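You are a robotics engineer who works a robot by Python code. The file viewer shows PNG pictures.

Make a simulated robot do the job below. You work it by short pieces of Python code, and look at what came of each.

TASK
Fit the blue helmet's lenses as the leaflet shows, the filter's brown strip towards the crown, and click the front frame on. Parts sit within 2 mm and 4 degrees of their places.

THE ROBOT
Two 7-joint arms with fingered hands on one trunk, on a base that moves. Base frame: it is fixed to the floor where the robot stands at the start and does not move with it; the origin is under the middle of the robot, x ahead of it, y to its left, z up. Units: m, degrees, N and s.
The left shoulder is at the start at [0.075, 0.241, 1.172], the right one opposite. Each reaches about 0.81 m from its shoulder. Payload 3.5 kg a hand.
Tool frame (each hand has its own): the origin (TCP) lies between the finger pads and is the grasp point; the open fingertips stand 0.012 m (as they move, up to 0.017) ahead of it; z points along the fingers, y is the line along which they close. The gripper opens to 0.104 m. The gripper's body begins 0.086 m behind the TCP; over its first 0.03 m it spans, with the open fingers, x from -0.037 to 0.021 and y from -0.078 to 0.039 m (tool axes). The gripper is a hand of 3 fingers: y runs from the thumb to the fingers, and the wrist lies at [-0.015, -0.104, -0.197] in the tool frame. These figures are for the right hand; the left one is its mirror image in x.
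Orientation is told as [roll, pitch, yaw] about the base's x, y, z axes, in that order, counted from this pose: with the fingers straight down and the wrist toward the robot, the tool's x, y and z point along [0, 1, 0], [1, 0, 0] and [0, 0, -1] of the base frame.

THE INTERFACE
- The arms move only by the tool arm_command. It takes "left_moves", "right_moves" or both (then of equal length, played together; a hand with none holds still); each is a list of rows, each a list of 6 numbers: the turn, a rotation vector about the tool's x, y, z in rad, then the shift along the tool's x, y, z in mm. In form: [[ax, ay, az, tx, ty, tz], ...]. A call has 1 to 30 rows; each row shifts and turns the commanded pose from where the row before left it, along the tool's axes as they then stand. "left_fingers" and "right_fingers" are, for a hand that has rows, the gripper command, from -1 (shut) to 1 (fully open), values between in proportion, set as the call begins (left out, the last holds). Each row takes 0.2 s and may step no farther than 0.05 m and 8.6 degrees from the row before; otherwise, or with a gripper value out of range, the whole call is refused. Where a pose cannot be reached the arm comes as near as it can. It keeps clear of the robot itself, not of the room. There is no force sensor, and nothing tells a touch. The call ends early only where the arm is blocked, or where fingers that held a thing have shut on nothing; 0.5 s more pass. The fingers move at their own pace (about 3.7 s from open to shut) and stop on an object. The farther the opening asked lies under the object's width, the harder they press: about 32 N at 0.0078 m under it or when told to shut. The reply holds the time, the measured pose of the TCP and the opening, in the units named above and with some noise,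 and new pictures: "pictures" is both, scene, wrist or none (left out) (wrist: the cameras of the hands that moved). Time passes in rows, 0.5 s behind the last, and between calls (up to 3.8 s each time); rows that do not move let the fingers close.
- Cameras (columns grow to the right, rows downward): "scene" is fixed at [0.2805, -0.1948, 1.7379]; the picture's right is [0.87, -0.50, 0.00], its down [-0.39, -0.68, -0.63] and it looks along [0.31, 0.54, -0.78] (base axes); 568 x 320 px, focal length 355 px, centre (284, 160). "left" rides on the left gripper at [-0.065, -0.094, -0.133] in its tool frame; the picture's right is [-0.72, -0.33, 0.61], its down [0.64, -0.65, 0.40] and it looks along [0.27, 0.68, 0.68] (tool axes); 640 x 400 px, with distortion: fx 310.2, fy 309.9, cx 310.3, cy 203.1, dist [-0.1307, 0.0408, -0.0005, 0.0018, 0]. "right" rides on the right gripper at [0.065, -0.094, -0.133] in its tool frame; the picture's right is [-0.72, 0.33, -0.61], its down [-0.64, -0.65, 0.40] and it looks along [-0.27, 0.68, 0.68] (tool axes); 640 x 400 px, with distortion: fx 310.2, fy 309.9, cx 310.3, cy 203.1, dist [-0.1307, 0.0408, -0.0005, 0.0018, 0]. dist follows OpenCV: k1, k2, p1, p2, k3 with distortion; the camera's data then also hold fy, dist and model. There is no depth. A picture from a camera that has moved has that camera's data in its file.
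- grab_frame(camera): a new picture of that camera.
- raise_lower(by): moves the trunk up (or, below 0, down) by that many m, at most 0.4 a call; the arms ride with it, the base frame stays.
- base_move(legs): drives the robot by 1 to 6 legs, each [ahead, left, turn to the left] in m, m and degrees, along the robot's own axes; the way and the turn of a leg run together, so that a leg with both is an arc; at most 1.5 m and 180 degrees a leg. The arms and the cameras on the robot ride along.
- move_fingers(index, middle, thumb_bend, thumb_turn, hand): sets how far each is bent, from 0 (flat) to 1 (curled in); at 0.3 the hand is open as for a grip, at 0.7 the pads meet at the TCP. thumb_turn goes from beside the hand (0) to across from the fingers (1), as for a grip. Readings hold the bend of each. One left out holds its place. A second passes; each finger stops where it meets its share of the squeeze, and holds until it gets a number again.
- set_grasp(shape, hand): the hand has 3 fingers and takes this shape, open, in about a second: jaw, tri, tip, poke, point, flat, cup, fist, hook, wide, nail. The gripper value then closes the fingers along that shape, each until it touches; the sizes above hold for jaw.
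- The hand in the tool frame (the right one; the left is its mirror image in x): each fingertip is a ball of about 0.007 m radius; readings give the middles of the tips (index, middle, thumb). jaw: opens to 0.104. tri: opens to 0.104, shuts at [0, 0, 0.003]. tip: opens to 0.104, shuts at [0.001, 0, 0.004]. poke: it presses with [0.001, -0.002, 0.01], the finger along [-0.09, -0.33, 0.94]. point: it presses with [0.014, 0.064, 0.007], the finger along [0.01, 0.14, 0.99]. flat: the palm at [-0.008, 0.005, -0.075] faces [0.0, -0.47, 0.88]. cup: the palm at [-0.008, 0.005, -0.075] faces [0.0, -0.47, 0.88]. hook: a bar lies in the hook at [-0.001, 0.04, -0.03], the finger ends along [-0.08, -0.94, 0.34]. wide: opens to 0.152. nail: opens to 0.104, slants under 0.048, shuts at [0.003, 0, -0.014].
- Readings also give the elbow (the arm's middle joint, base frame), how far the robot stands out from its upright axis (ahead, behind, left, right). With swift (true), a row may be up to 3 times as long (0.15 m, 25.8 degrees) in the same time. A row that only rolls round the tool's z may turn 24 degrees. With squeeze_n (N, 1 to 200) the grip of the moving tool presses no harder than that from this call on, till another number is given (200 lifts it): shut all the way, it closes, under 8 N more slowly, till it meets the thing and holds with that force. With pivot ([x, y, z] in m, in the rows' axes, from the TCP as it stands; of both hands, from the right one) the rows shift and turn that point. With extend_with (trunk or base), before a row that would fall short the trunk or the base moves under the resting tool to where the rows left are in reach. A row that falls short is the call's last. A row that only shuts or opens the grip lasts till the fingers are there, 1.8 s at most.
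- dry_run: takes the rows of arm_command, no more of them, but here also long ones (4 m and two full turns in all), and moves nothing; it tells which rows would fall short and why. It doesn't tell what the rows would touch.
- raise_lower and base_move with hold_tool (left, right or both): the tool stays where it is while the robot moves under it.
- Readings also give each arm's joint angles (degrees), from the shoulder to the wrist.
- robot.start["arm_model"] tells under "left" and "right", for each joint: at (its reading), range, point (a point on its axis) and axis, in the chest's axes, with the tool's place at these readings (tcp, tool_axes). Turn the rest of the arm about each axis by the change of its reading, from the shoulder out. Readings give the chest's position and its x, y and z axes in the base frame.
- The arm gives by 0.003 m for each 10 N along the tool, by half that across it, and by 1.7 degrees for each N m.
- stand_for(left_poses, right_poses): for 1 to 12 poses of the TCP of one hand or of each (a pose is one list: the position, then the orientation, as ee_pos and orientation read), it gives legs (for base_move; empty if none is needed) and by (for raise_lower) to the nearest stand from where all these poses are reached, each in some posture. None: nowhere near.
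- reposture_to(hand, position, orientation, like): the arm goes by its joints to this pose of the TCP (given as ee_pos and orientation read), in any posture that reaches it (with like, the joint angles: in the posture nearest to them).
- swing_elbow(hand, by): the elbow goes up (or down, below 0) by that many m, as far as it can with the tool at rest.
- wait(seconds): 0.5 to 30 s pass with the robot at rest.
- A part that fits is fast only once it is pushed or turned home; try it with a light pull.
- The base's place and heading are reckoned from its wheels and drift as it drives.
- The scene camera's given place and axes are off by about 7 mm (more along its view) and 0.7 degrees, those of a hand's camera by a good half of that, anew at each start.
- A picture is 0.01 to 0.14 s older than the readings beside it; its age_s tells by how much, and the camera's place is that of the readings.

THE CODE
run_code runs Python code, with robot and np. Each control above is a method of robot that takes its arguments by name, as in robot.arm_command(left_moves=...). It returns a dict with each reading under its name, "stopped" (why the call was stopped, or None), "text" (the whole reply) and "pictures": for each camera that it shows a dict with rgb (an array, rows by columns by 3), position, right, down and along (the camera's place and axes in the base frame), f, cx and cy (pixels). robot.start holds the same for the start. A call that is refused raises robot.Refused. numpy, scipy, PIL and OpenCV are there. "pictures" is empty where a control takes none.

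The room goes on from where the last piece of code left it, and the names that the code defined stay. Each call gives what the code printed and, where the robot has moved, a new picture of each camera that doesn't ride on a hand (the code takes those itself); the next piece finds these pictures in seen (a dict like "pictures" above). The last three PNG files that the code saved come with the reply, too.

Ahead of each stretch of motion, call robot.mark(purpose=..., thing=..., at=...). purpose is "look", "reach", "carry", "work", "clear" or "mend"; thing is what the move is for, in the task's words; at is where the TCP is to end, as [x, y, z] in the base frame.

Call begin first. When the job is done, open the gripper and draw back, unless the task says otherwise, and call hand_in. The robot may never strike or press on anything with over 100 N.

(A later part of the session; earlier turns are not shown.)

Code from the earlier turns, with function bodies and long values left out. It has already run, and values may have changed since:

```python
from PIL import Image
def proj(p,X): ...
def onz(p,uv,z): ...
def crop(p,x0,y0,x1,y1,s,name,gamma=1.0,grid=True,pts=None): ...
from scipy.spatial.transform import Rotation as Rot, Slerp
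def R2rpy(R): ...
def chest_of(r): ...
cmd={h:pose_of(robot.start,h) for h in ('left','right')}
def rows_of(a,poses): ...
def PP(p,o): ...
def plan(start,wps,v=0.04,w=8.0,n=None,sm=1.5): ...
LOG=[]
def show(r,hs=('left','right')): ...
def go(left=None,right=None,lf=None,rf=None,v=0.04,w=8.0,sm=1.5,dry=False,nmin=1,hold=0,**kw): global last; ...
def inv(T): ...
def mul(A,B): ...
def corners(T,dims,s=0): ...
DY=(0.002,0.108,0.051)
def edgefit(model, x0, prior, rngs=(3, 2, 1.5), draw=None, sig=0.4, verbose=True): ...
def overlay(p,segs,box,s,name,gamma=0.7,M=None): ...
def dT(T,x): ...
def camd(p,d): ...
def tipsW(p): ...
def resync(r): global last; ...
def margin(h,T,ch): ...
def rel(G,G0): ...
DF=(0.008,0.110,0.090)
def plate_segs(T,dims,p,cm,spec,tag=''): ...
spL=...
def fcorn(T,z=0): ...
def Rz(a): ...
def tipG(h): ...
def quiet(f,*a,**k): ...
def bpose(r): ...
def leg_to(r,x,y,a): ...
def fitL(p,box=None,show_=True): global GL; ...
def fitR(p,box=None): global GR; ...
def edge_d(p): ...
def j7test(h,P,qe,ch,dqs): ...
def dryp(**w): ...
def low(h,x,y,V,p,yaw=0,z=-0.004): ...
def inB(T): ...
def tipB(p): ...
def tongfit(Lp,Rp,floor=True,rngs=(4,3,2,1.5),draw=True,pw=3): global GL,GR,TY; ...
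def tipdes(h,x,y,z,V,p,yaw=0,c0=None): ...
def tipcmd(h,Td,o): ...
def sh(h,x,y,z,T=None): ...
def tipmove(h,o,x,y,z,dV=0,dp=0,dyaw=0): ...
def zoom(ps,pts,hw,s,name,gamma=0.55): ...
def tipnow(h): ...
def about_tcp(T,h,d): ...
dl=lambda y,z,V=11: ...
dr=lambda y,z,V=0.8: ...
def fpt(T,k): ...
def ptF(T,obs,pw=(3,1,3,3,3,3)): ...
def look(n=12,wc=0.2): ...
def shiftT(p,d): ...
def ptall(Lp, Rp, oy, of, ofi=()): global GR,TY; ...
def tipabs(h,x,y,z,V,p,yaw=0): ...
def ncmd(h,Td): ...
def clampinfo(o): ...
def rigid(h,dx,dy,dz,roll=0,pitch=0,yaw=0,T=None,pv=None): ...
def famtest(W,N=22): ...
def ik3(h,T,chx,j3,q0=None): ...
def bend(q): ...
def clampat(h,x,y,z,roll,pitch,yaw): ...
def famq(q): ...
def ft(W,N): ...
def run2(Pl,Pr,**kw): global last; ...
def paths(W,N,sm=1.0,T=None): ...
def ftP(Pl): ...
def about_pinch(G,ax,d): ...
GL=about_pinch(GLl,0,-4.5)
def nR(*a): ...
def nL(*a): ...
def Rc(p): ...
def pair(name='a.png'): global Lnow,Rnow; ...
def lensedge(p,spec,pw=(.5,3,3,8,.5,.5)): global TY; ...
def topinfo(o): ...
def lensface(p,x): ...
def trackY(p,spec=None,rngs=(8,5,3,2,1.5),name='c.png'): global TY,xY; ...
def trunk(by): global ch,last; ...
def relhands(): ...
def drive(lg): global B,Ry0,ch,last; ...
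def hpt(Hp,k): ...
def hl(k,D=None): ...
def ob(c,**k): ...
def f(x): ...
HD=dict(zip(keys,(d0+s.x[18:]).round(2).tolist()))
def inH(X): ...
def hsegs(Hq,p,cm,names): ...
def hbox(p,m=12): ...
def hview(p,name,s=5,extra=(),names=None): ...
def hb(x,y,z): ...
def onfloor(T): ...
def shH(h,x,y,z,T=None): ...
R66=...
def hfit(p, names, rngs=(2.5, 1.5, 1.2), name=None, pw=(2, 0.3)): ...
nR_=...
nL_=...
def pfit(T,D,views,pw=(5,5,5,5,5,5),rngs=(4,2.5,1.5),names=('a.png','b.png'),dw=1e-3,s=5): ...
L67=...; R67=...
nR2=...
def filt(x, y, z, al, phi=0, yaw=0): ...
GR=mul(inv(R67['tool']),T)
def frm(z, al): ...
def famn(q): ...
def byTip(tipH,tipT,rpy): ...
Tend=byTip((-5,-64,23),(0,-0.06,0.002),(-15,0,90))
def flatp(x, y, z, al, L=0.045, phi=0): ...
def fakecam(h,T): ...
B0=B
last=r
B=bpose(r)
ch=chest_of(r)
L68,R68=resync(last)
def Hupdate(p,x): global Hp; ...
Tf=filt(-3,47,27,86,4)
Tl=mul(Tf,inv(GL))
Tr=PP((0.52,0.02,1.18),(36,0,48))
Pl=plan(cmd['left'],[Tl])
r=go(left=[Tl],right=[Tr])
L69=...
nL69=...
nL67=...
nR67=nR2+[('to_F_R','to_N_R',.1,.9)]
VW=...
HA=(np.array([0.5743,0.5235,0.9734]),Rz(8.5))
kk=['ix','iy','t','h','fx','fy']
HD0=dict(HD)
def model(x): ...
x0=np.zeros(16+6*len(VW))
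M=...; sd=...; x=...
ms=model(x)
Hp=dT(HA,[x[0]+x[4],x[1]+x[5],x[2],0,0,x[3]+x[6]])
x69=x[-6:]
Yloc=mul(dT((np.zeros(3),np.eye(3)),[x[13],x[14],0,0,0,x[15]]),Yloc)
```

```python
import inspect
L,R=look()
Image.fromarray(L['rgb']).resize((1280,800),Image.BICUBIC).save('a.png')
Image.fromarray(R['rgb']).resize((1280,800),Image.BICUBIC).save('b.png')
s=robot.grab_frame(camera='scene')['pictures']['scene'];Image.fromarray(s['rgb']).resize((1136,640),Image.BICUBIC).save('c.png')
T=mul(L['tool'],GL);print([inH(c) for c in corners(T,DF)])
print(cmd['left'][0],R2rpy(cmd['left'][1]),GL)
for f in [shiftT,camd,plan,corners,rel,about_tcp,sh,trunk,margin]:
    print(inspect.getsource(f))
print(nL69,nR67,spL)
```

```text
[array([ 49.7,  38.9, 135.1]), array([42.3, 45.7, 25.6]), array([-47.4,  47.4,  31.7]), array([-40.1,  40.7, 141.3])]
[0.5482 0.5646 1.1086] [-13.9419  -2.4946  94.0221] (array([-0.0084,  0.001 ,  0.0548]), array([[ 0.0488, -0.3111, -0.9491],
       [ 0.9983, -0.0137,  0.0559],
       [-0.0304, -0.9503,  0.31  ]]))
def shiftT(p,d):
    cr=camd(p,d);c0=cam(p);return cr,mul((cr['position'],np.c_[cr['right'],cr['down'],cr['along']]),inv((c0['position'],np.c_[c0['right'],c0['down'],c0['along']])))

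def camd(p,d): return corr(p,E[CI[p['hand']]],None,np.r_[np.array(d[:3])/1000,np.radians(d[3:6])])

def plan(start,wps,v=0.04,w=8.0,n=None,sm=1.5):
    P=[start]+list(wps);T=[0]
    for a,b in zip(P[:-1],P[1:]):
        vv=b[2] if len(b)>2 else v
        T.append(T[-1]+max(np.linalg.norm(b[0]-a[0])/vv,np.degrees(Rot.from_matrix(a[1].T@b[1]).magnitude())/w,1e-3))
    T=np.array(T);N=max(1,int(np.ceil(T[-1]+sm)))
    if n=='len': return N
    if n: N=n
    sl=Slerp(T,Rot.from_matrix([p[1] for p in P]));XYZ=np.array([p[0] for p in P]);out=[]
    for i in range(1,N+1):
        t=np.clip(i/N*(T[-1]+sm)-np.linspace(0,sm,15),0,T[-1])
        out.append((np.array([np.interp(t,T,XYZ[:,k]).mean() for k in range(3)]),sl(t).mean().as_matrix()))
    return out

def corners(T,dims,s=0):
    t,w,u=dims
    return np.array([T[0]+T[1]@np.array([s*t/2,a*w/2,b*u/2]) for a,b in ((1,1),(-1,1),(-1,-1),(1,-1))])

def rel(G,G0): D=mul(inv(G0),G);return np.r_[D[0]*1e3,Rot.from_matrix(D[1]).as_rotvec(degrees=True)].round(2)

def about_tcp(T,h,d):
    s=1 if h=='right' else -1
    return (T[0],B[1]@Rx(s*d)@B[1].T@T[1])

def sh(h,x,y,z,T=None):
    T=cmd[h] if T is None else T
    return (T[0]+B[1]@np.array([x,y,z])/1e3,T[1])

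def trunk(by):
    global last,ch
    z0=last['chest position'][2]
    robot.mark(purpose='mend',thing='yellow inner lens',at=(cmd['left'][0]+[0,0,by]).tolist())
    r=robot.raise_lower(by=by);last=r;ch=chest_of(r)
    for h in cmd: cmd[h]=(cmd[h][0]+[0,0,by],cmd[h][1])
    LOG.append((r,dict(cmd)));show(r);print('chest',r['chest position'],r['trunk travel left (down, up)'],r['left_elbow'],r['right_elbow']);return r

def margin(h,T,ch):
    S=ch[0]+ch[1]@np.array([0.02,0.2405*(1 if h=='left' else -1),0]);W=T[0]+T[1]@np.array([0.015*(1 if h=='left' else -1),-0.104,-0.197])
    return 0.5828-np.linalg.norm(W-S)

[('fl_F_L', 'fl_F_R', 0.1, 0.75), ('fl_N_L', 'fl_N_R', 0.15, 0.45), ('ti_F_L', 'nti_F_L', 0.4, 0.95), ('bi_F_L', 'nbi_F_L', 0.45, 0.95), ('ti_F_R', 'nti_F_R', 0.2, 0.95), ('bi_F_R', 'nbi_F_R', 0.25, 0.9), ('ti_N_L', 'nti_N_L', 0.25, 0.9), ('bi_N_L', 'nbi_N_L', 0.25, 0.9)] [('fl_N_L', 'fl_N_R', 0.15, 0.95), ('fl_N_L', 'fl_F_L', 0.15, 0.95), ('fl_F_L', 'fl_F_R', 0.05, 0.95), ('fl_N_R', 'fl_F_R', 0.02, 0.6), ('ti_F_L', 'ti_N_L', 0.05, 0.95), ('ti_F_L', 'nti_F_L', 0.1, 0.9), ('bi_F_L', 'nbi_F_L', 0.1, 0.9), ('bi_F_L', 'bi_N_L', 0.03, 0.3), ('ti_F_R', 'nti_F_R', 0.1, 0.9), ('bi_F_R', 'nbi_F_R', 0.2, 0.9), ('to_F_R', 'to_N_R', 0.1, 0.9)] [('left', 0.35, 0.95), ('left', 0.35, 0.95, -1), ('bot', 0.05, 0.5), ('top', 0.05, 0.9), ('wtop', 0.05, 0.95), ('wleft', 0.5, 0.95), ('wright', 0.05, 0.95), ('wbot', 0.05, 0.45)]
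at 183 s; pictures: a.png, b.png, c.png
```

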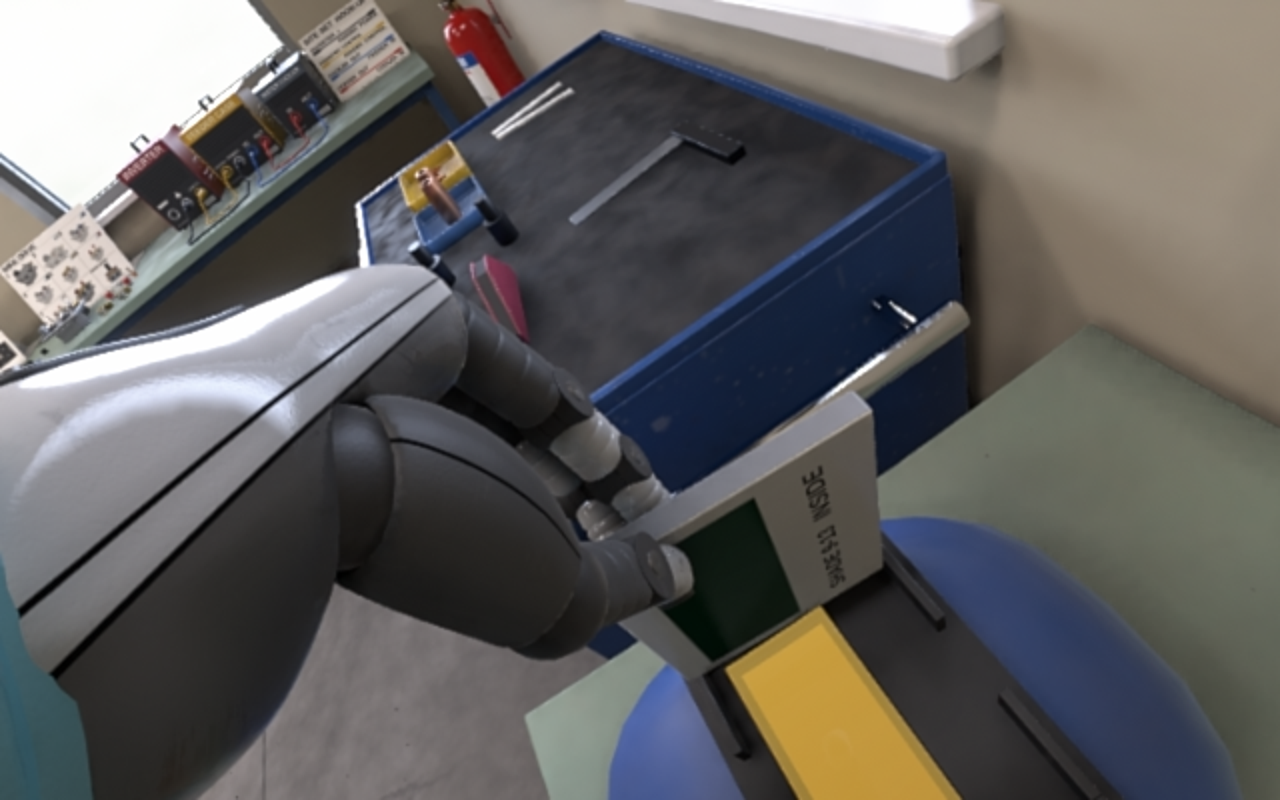

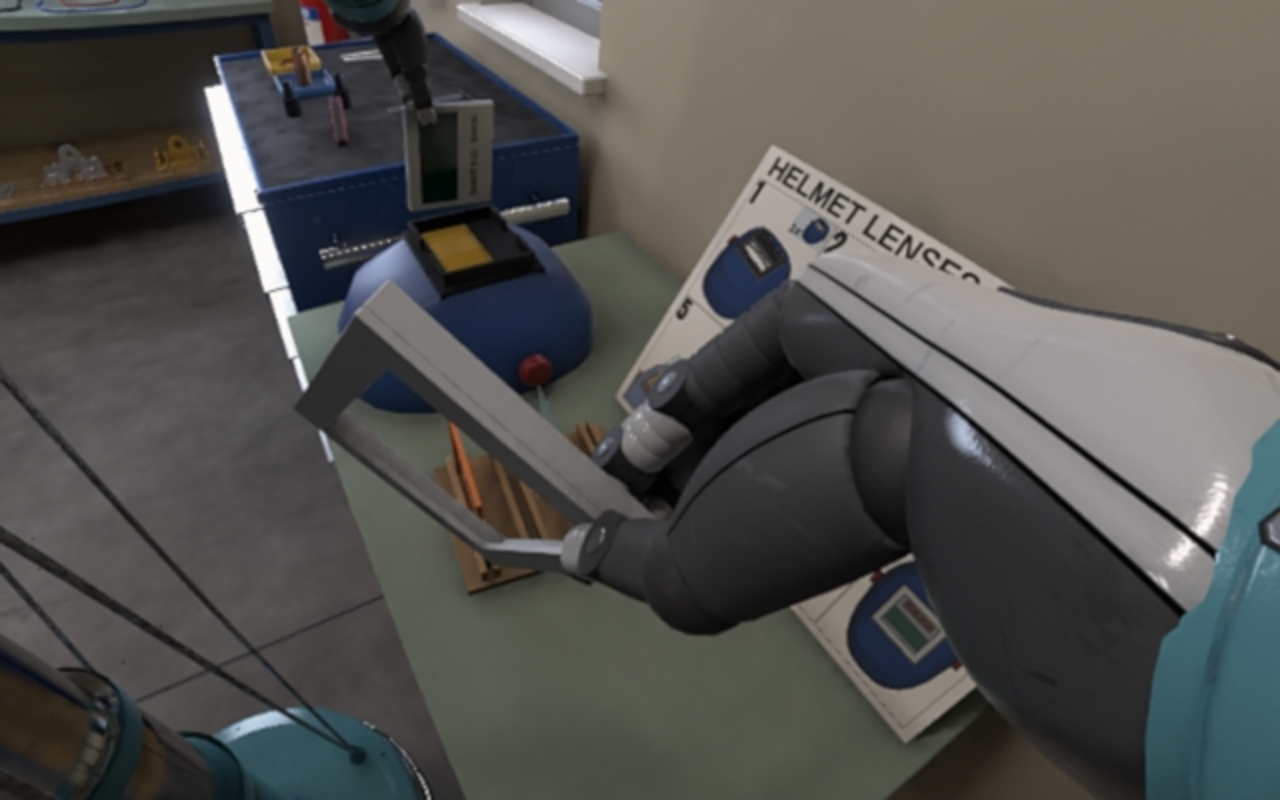

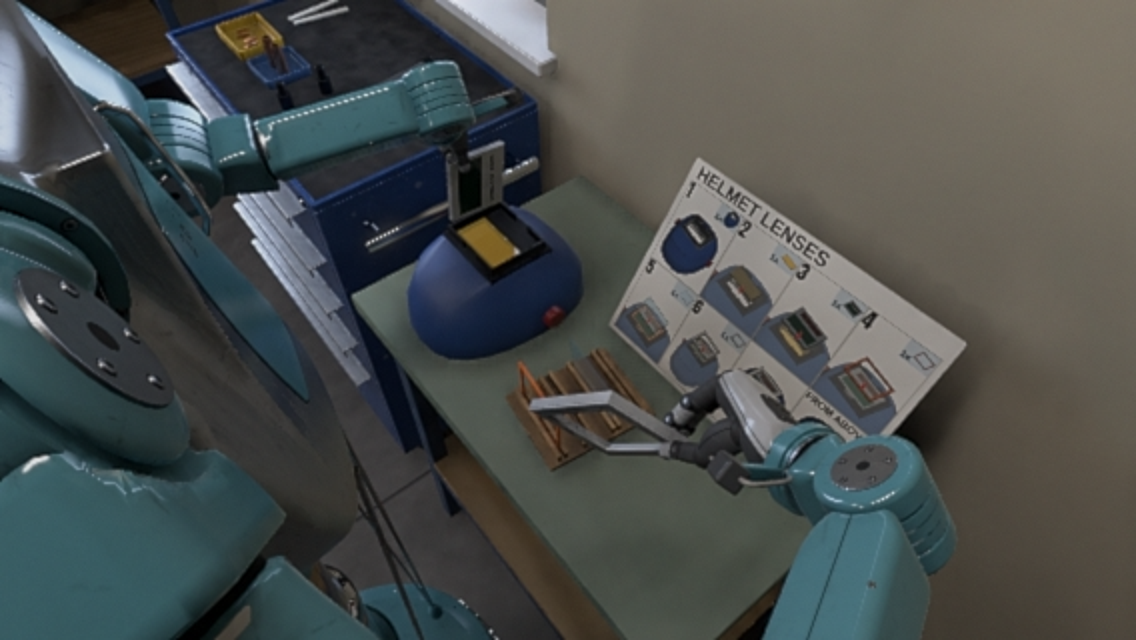

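```python
def fstate(p,names=nL69,name=None):
    T=fitL(p); x=hfit(p,names,name=name); D=shiftT(p,x)[1]; T2=mul(D,T)
    print('raw ',[inH(c).tolist() for c in corners(T,DF)]);print('corr',[inH(c).tolist() for c in corners(T2,DF)])
    return T,T2,D
T,T2,D=fstate(L,name='a.png')
Ft=filt(0,47,14.3,86,4)
Tt=mul(mul(Ft,inv(T2)),cmd['left'])
print([inH(c) for c in corners(Ft,DF)],Tt[0],R2rpy(Tt[1]))
robot.mark(purpose='carry',thing='filter',at=Tt[0].tolist())
go(left=[Tt],v=0.006,w=2)
L,R=look()
T,T2,D=fstate(L,name='a.png')
crop(L,310,240,490,400,7,'b.png',0.6)
crop(R,190,80,290,160,10,'c.png',0.6)
```

```text
filter change [-0.61 -2.56  0.11 -0.07 -1.18 -2.25] tip [-0.0336  0.0006  0.1235] pads [[6.0, 51.3, -18.7], [6.3, 47.2, -31.5], [-12.7, 49.4, -24.8]]
left cam shift [-1.14 -0.98 -1.39  0.08 -0.06 -0.04] [58, 23, 13, 12, 26, 21, 15, 6]
raw  [[49.6, 39.7, 132.6], [42.2, 42.1, 22.9], [-47.5, 45.8, 29.0], [-40.1, 43.3, 138.7]]
corr [[49.3, 40.0, 134.8], [42.0, 42.6, 25.1], [-47.8, 46.2, 31.2], [-40.4, 43.5, 140.9]]
[array([ 52.5,  39.3, 120.6]), array([44.9, 47. , 11.2]), array([-44.9,  47. ,  17.4]), array([-37.2,  39.3, 126.9])] [0.5519 0.562  1.0945] [-13.6955  -5.2712  96.088 ]
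4 rows t 184.3 stopped None
  left [0.553  0.5621 1.0947] [-13.6, -5.2, 96.1] err mm [1.1 0.1 0.2] deg [-0.1  0.1  0. ] w 0.0016 q [21.3, 5.4, -22.9, 73.4, -31.3, -91.8, 109.8] 
    tips [[-0.006, 0.0073, 0.0032], [0.0093, 0.0067, 0.0034], [0.0001, -0.0104, 0.0029]] bend [0.7, 0.7, 0.68, 1.0]
filter change [-1.06  3.35  0.03 -0.22  1.48  0.63] tip [-0.0348  0.0014  0.1202] pads [[8.3, 47.7, -17.8], [8.6, 42.8, -32.3], [-9.0, 45.9, -24.7]]
left cam shift [-0.93 -1.13 -1.27  0.11 -0.05 -0.04] [62, 23, 14, 12, 26, 21, 16, 7]
raw  [[53.2, 38.6, 120.7], [45.5, 47.3, 11.3], [-44.2, 44.8, 17.4], [-36.6, 36.1, 126.8]]
corr [[53.2, 38.8, 122.9], [45.6, 47.8, 13.5], [-44.2, 45.3, 19.5], [-36.5, 36.3, 128.9]]
at 184 s; pictures: scene, a.png, b.png, c.png
```

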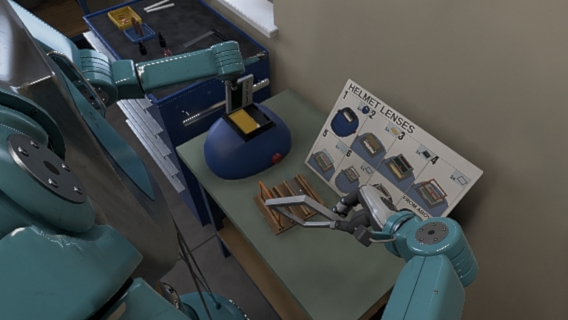

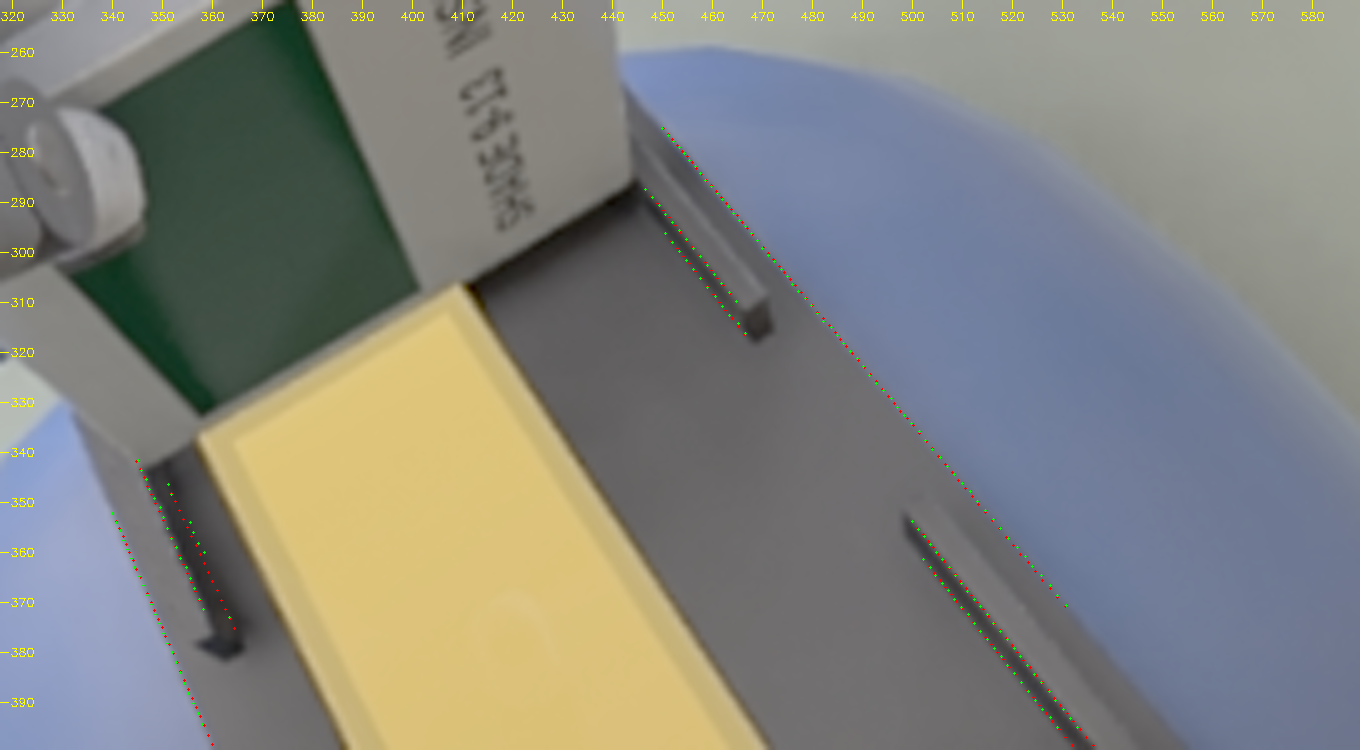

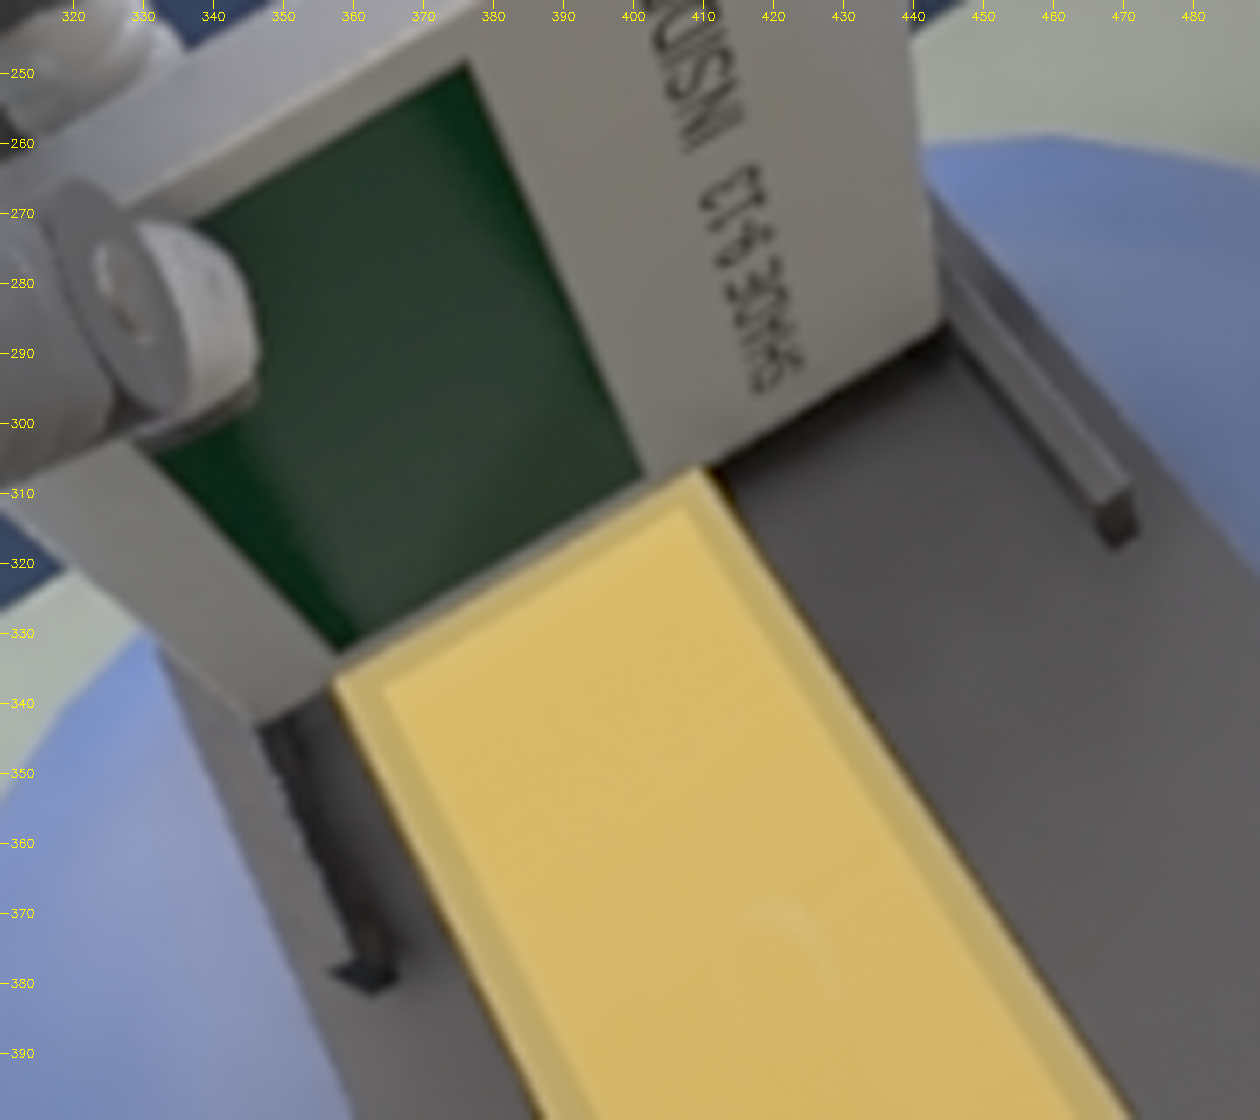

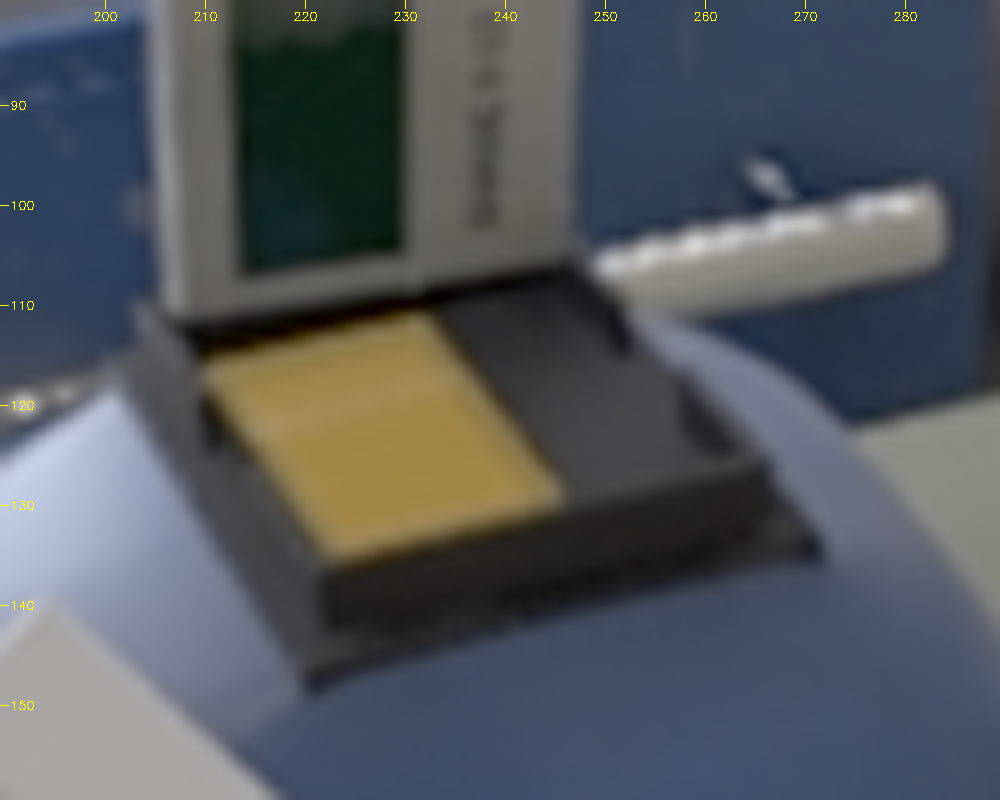

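```python
def tofilt(Ft,T2,p): return mul(mul(Ft,inv(T2)),p['tool'])
w1=tofilt(filt(0.2,46.5,10.5,85.5,3,1),T2,L);w2=tofilt(filt(0,46.5,5,85.5,0.5,1),T2,L)
print(L['tool'][0],cmd['left'][0])
robot.mark(purpose='carry',thing='filter',at=w2[0].tolist())
go(left=[w1,w2],v=0.004,w=1.5)
L,R=look()
T,T2,D=fstate(L,name='a.png')
crop(L,310,240,490,400,7,'b.png',0.6)
crop(R,190,80,290,160,10,'c.png',0.6)
```

```text
[0.5522 0.562  1.0941] [0.5519 0.562  1.0945]
6 rows t 185.7 stopped None
  left [0.5463 0.5623 1.0809] [-16.8, -5.3, 95.9] err mm [ 0.9  0.7 -0.5] deg [0.1 0.2 0.1] w 0.0016 q [19.1, 7.9, -26.2, 74.5, -30.0, -89.2, 115.2] 
    tips [[-0.006, 0.0073, 0.0032], [0.0086, 0.0063, 0.0024], [-0.0007, -0.012, 0.0025]] bend [0.7, 0.7, 0.68, 1.0]
filter change [ 0.1  -1.65  0.05  0.48  1.58 -1.64] tip [-0.0338  0.0011  0.122 ] pads [[7.3, 49.4, -18.0], [7.7, 45.6, -32.2], [-11.4, 47.6, -25.0]]
left cam shift [-0.84 -1.34 -1.4   0.08  0.03 -0.09] [63, 26, 14, 13, 29, 24, 15, 6]
raw  [[46.9, 41.9, 109.2], [44.5, 47.3, -0.6], [-45.3, 43.0, 1.1], [-43.0, 37.7, 110.9]]
corr [[47.1, 42.1, 111.5], [45.0, 47.5, 1.7], [-44.9, 43.3, 3.2], [-42.8, 37.8, 113.0]]
at 186 s; pictures: scene, a.png, b.png, c.png
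```

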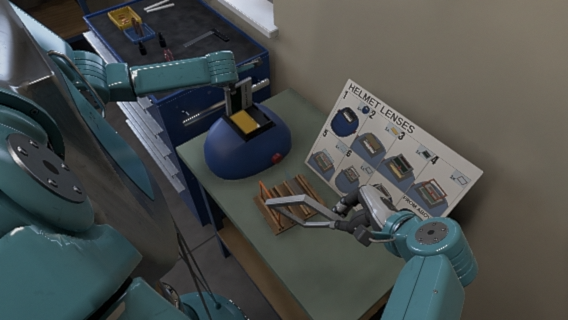

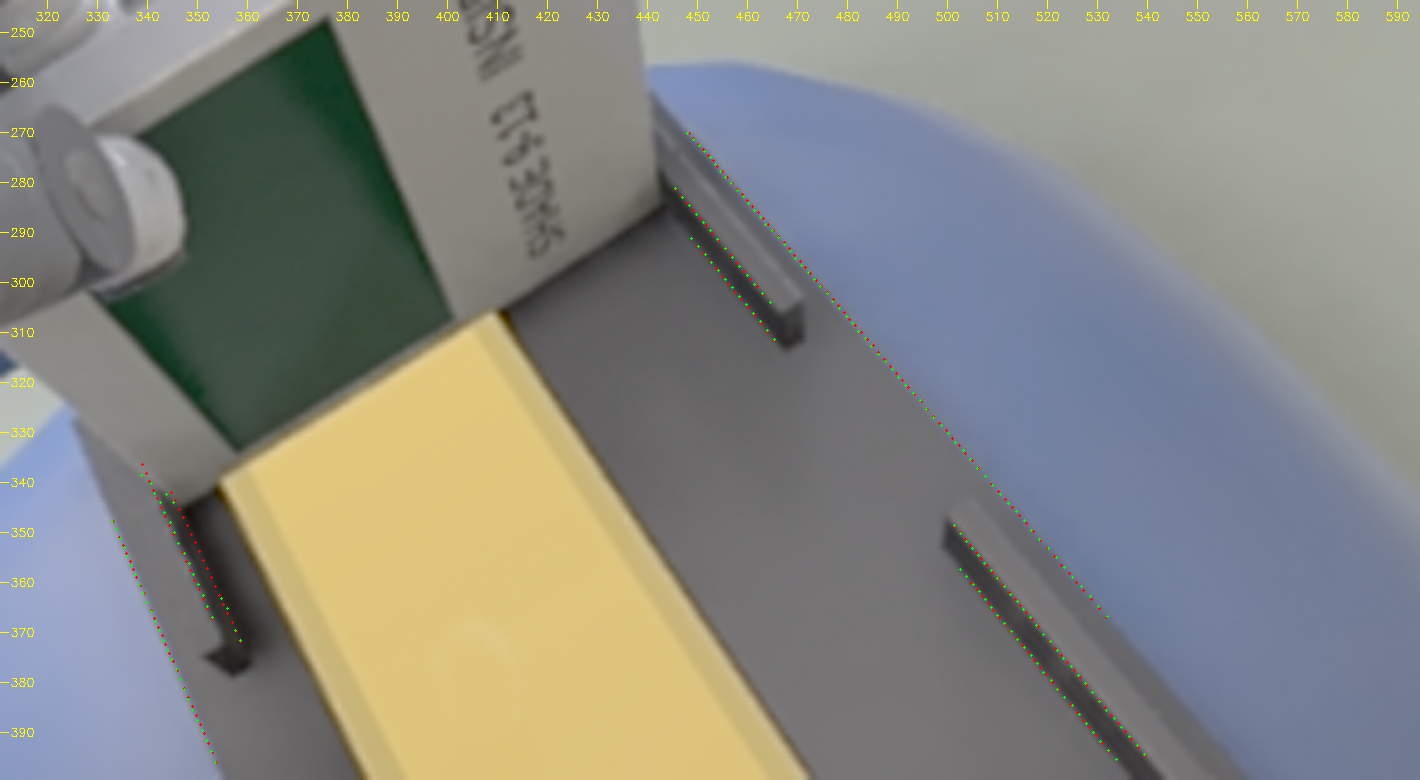

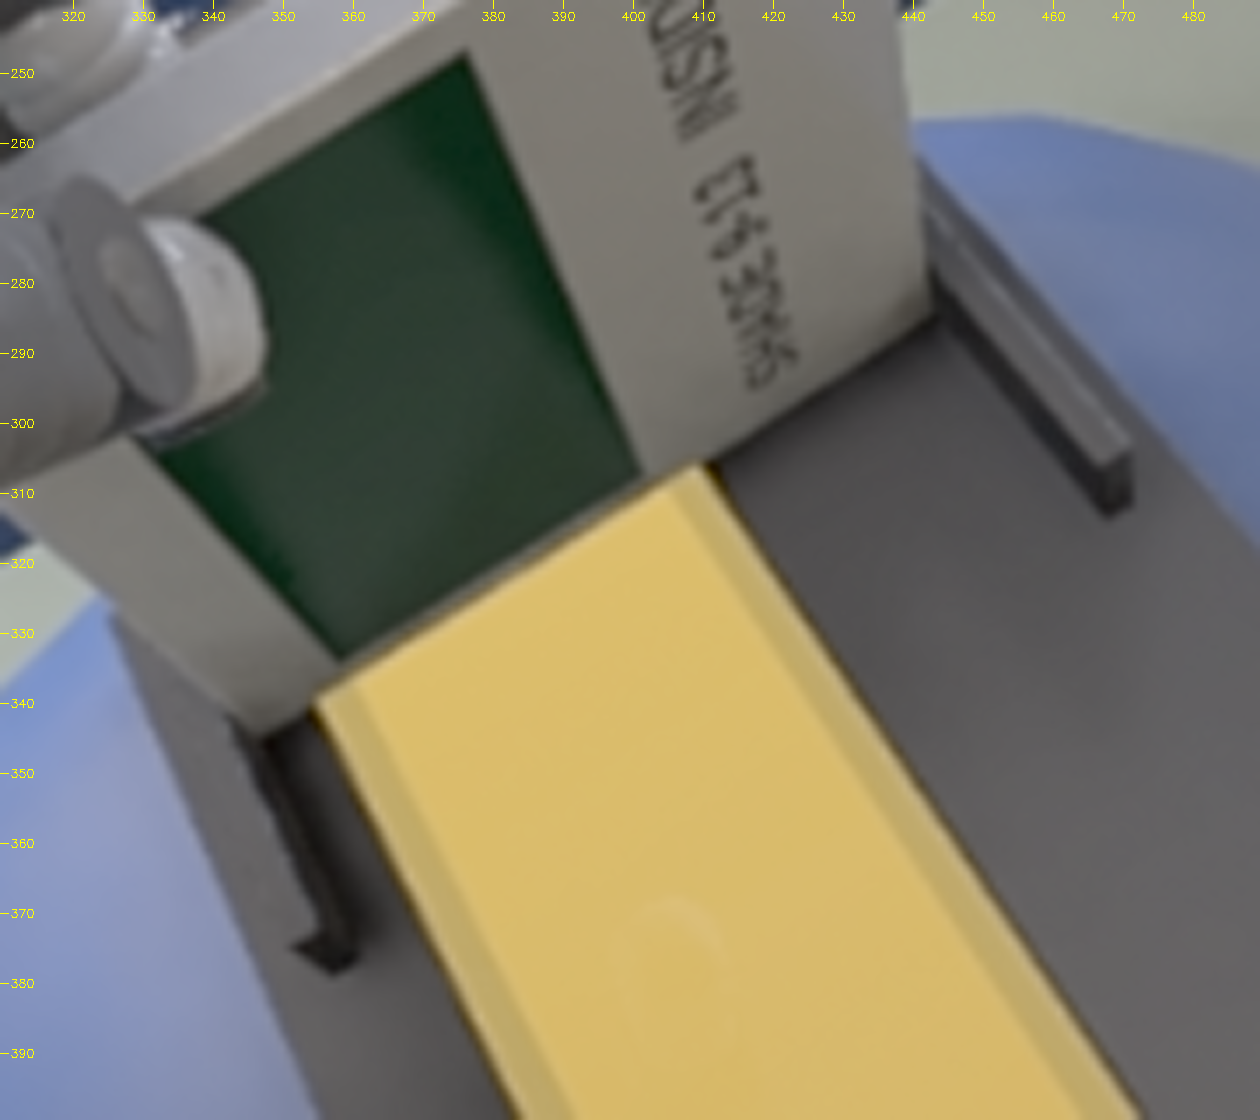

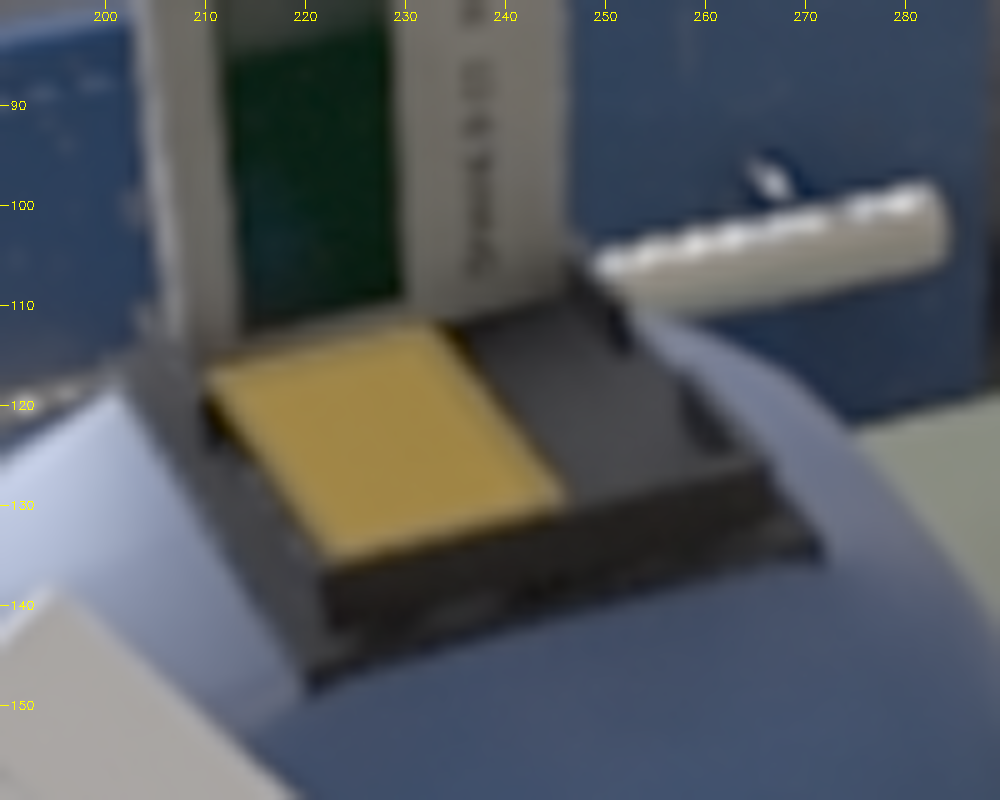

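```python
print(Tend[0],R2rpy(Hp[1].T@Tend[1]),R2rpy(Hp[1].T@cmd['left'][1]))
x=hfit(L,nL69);cc=camd(L,x)
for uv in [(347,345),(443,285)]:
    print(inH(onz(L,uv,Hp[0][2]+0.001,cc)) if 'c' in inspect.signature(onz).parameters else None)
for al in (80,70,60,50,40,30):
    Ft=filt(0,55.5-4*np.sin(np.radians(al)),4*np.cos(np.radians(al))+0.5,al,0,0);W=tofilt(Ft,T2,L)
    print(al,inH(W[0]),R2rpy(Hp[1].T@W[1]).round(1),'margin',margin('left',W,ch).round(3),'wrist',inH(W[0]+W[1]@[0.015,-0.104,-0.197]),'cam',inH(W[0]+W[1]@[-0.065,-0.094,-0.133]))
print(robot.start['arm_model']['left'])
```

```text
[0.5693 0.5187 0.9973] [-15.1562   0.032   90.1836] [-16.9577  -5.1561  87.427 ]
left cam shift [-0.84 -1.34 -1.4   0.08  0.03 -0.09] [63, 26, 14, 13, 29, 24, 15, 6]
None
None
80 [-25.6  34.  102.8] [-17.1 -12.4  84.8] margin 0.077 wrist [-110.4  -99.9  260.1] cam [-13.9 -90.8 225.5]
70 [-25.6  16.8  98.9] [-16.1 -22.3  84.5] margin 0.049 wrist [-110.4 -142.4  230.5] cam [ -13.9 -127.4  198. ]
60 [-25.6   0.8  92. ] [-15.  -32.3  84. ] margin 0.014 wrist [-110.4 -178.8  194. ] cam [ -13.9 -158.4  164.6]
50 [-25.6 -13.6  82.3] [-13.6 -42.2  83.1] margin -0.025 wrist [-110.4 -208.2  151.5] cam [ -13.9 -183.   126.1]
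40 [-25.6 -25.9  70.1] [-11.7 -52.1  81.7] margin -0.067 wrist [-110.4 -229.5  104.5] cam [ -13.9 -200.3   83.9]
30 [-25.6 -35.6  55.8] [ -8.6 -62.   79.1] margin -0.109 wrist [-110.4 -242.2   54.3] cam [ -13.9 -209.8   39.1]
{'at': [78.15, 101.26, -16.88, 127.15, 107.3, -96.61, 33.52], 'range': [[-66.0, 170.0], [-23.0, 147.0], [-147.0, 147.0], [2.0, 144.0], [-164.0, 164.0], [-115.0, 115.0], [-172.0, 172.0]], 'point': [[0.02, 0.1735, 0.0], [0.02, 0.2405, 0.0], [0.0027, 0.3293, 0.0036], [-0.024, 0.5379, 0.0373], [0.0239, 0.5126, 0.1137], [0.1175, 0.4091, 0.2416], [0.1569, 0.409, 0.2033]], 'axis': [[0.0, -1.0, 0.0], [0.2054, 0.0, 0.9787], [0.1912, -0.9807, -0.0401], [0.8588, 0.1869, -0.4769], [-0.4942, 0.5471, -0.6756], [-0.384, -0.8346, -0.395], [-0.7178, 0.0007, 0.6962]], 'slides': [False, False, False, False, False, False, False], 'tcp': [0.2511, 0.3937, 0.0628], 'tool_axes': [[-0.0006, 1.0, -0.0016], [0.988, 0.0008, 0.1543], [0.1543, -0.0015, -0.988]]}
at 186 s; pictures: none, as the robot has not moved
```

```python
w1=tofilt(filt(0,48,3.2,82,0.3,0.7),T2,L);w2=tofilt(filt(0,50.5,2.0,76,0,0.7),T2,L)
robot.mark(purpose='carry',thing='filter',at=w2[0].tolist())
go(left=[w1,w2],v=0.006,w=2.5)
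L,R=look()
T,T2,D=fstate(L,name='a.png')
crop(L,300,220,490,400,6,'b.png',0.6)
crop(R,190,40,290,160,8,'c.png',0.6)
```

```text
7 rows t 187.6 stopped None
  left [0.5465 0.5482 1.0781] [-16.6, -16.1, 93.7] err mm [0.6 0.2 1.2] deg [-0.3  0.1 -0. ] w 0.0009 q [20.5, 4.7, -32.8, 66.9, -40.2, -90.6, 119.6] 
    tips [[-0.006, 0.0075, 0.0042], [0.0119, 0.0058, 0.0036], [-0.002, -0.0099, 0.0027]] bend [0.7, 0.71, 0.68, 1.0]
filter change [-0.39  0.08  0.22 -0.35  2.73 -2.22] tip [-0.0345  0.0008  0.1218] pads [[6.8, 48.8, -17.3], [7.9, 43.9, -34.5], [-9.8, 47.6, -23.9]]
left cam shift [-1.85 -0.77 -0.98  0.17  0.05 -0.16] [63, 22, 13, 11, 30, 26, 15, 6]
raw  [[44.8, 29.2, 107.7], [44.9, 51.2, -0.1], [-45.0, 46.1, -1.2], [-45.1, 24.1, 106.5]]
corr [[44.1, 29.4, 110.0], [44.6, 51.6, 2.3], [-45.3, 46.5, 0.9], [-45.8, 24.3, 108.6]]
at 188 s; pictures: scene, a.png, b.png, c.png
```

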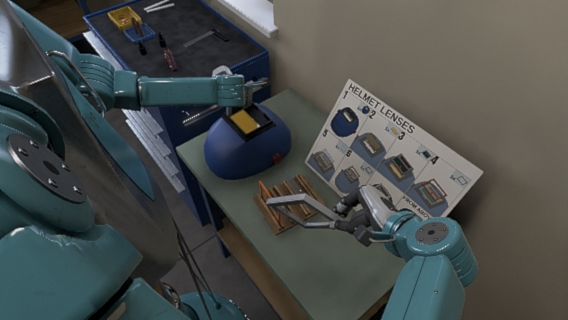

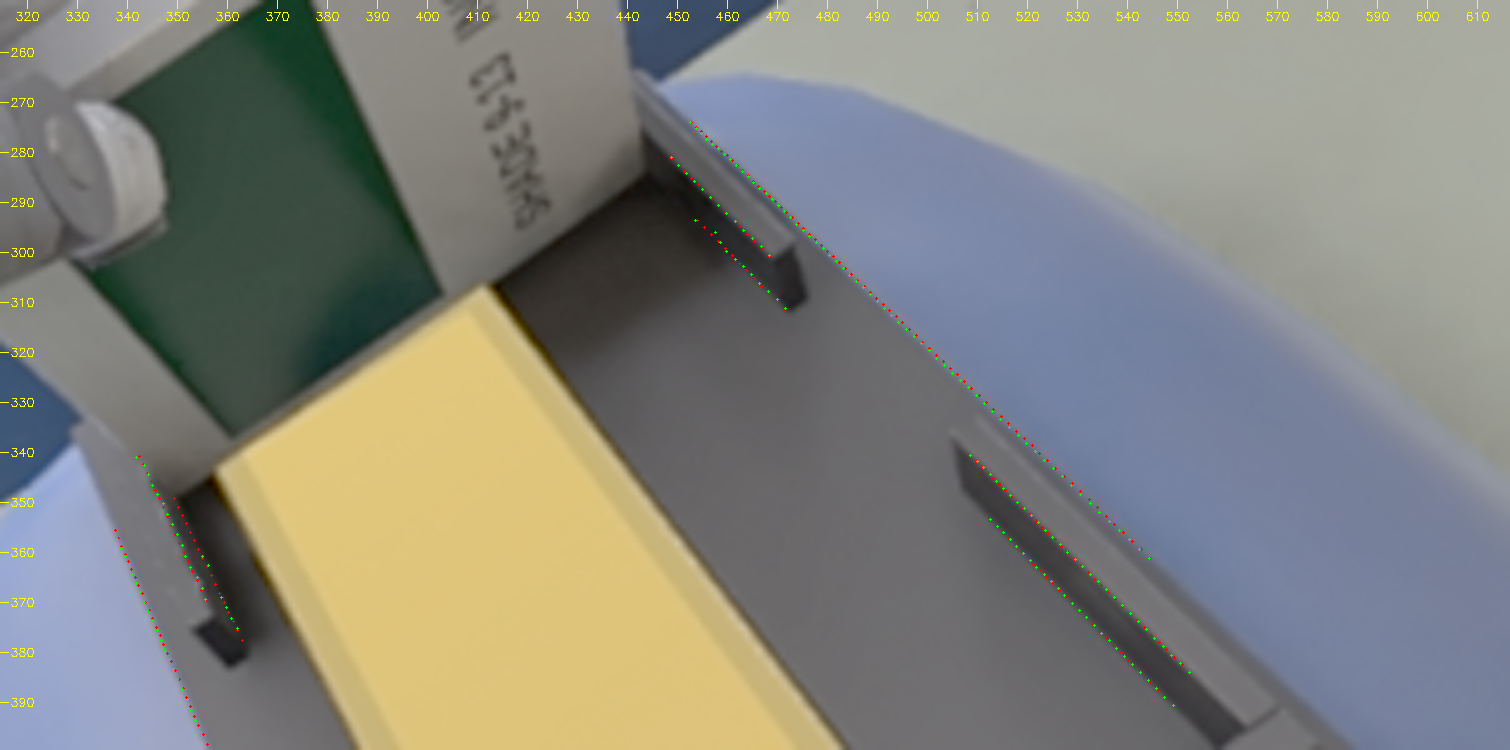

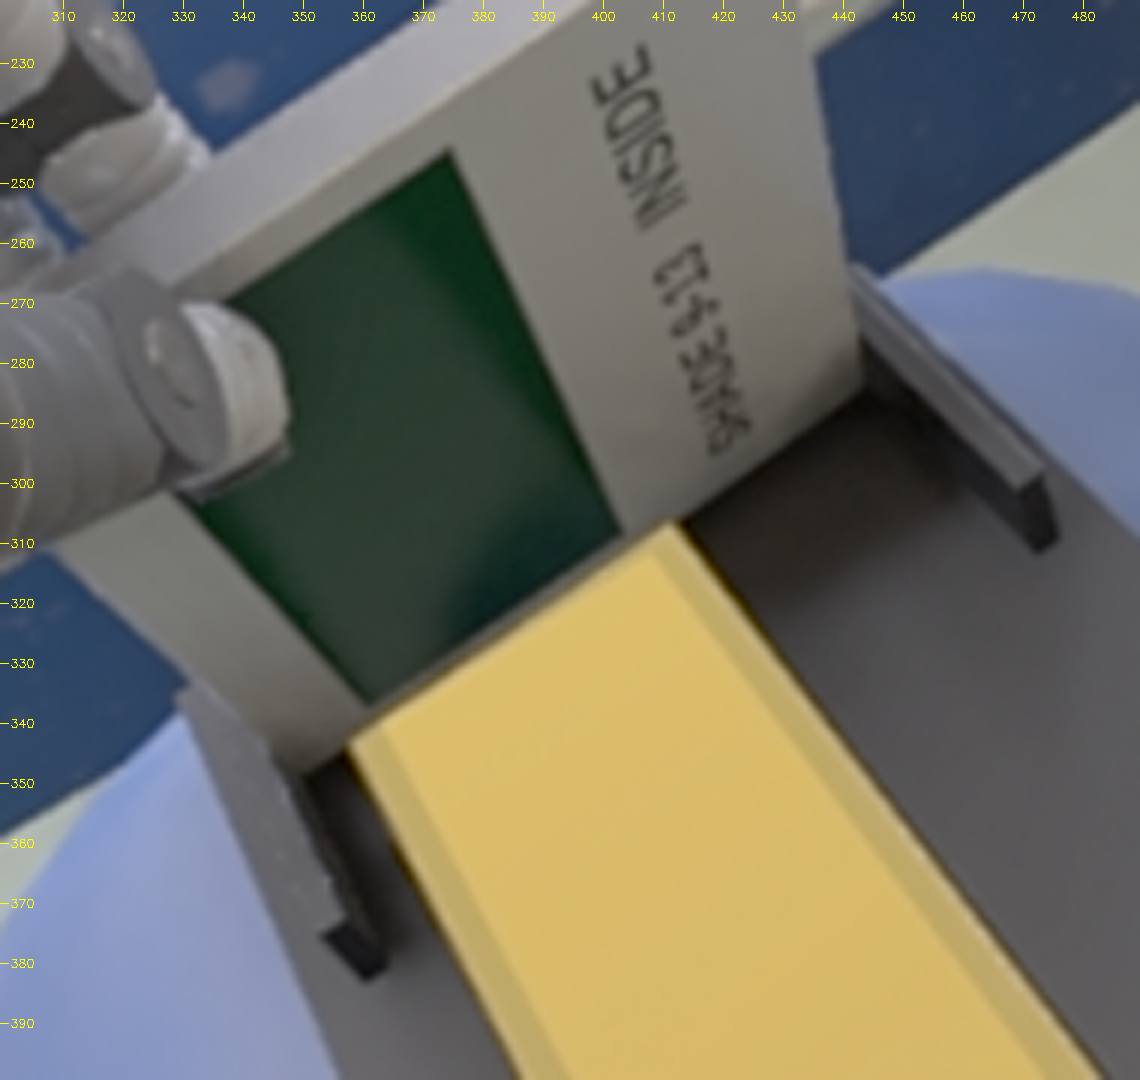

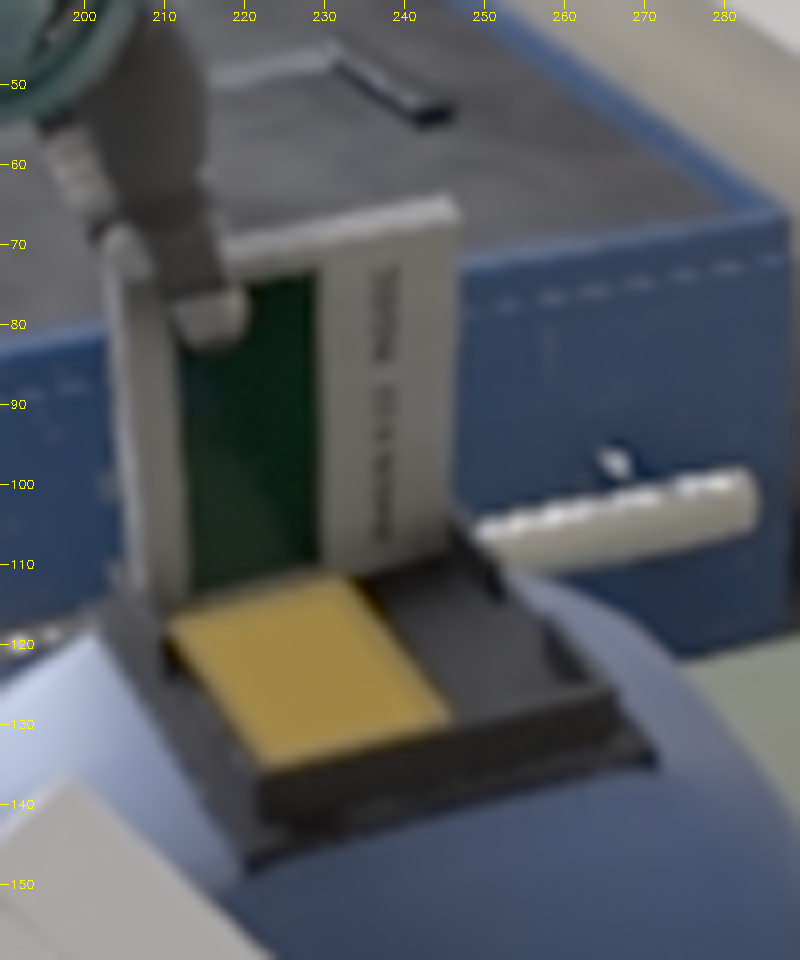

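```python
tT=[0,-0.06,0.002]
print('thumb now',inH(tipsW(L)[2]),inH(cmd['left'][0]))
W=byTip((-12,-31,60),tT,(-20,-9,87))
print(inH(W[0]),margin('left',W,ch))
for tip,r in (((-10,-50,38),(-24,-7,87)),((-10,-58,27),(-25,-6,87)),((-10,-65,23),(-25,-6,87))):
    X=byTip(tip,tT,r);print(tip,'margin',margin('left',X,ch).round(3),'fingers',inH(X[0]+X[1]@[-0.006,0.059,0.003]),inH(X[0]+X[1]@[0.011,0.059,0.004]))
P=[cmd['left']]*3+plan(cmd['left'],[W],n=13,sm=0.3)+[W]*2
print(dryp(left=P))
```

```text
thumb now [-23.4  17.2  97.6] [-25.3  25.6 102.1]
[-9.6 27.9 71.2] 0.05031586841163027
(-10, -50, 38) margin 0.038 fingers [ 2.1 67.5 54. ] [-13.   69.2  46.2]
(-10, -58, 27) margin 0.031 fingers [ 2.  59.7 41.1] [-12.9  61.3  33. ]
(-10, -65, 23) margin 0.026 fingers [ 2.  52.7 37.1] [-12.9  54.3  29. ]
every row is in reach
at 188 s; pictures: scene
```

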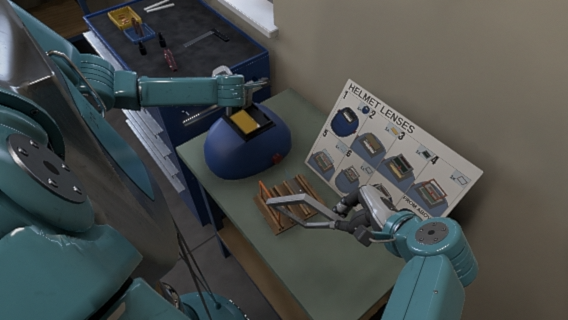

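```python
def run1(h,P,f=None,**kw):
    global last
    args={h+'_moves':rows_of(cmd[h],P)}
    d=robot.dry_run(**args)
    if 'short' in d['text']: print(d['text']);return None
    if f is not None: args[h+'_fingers']=f
    r=robot.arm_command(**args,**kw);last=r;cmd[h]=P[-1];LOG.append((r,dict(cmd)));show(r,[h]);return r
P=[cmd['left']]*4+plan(cmd['left'],[W],n=12,sm=0.3)+[W]*1
robot.mark(purpose='carry',thing='filter',at=W[0].tolist())
run1('left',P,1.0)
L,R=look()
crop(L,240,100,640,400,3,'b.png',0.6)
crop(R,190,40,290,160,8,'c.png',0.6)
```

```text
t 193.1 stopped None
  left [0.5616 0.5532 1.0474] [-20.2, -9.1, 95.2] err mm [0.6 0.5 1.4] deg [ 0.1 -0.2 -0.2] w 0.1038 q [21.7, 4.3, -29.4, 60.1, -36.3, -80.7, 124.7] 
    tips [[-0.0058, 0.0582, 0.0037], [0.0114, 0.0595, 0.0035], [0.0011, -0.0589, 0.0019]] bend [0.3, 0.3, 0.3, 0.97]
at 193 s; pictures: scene, b.png, c.png
```

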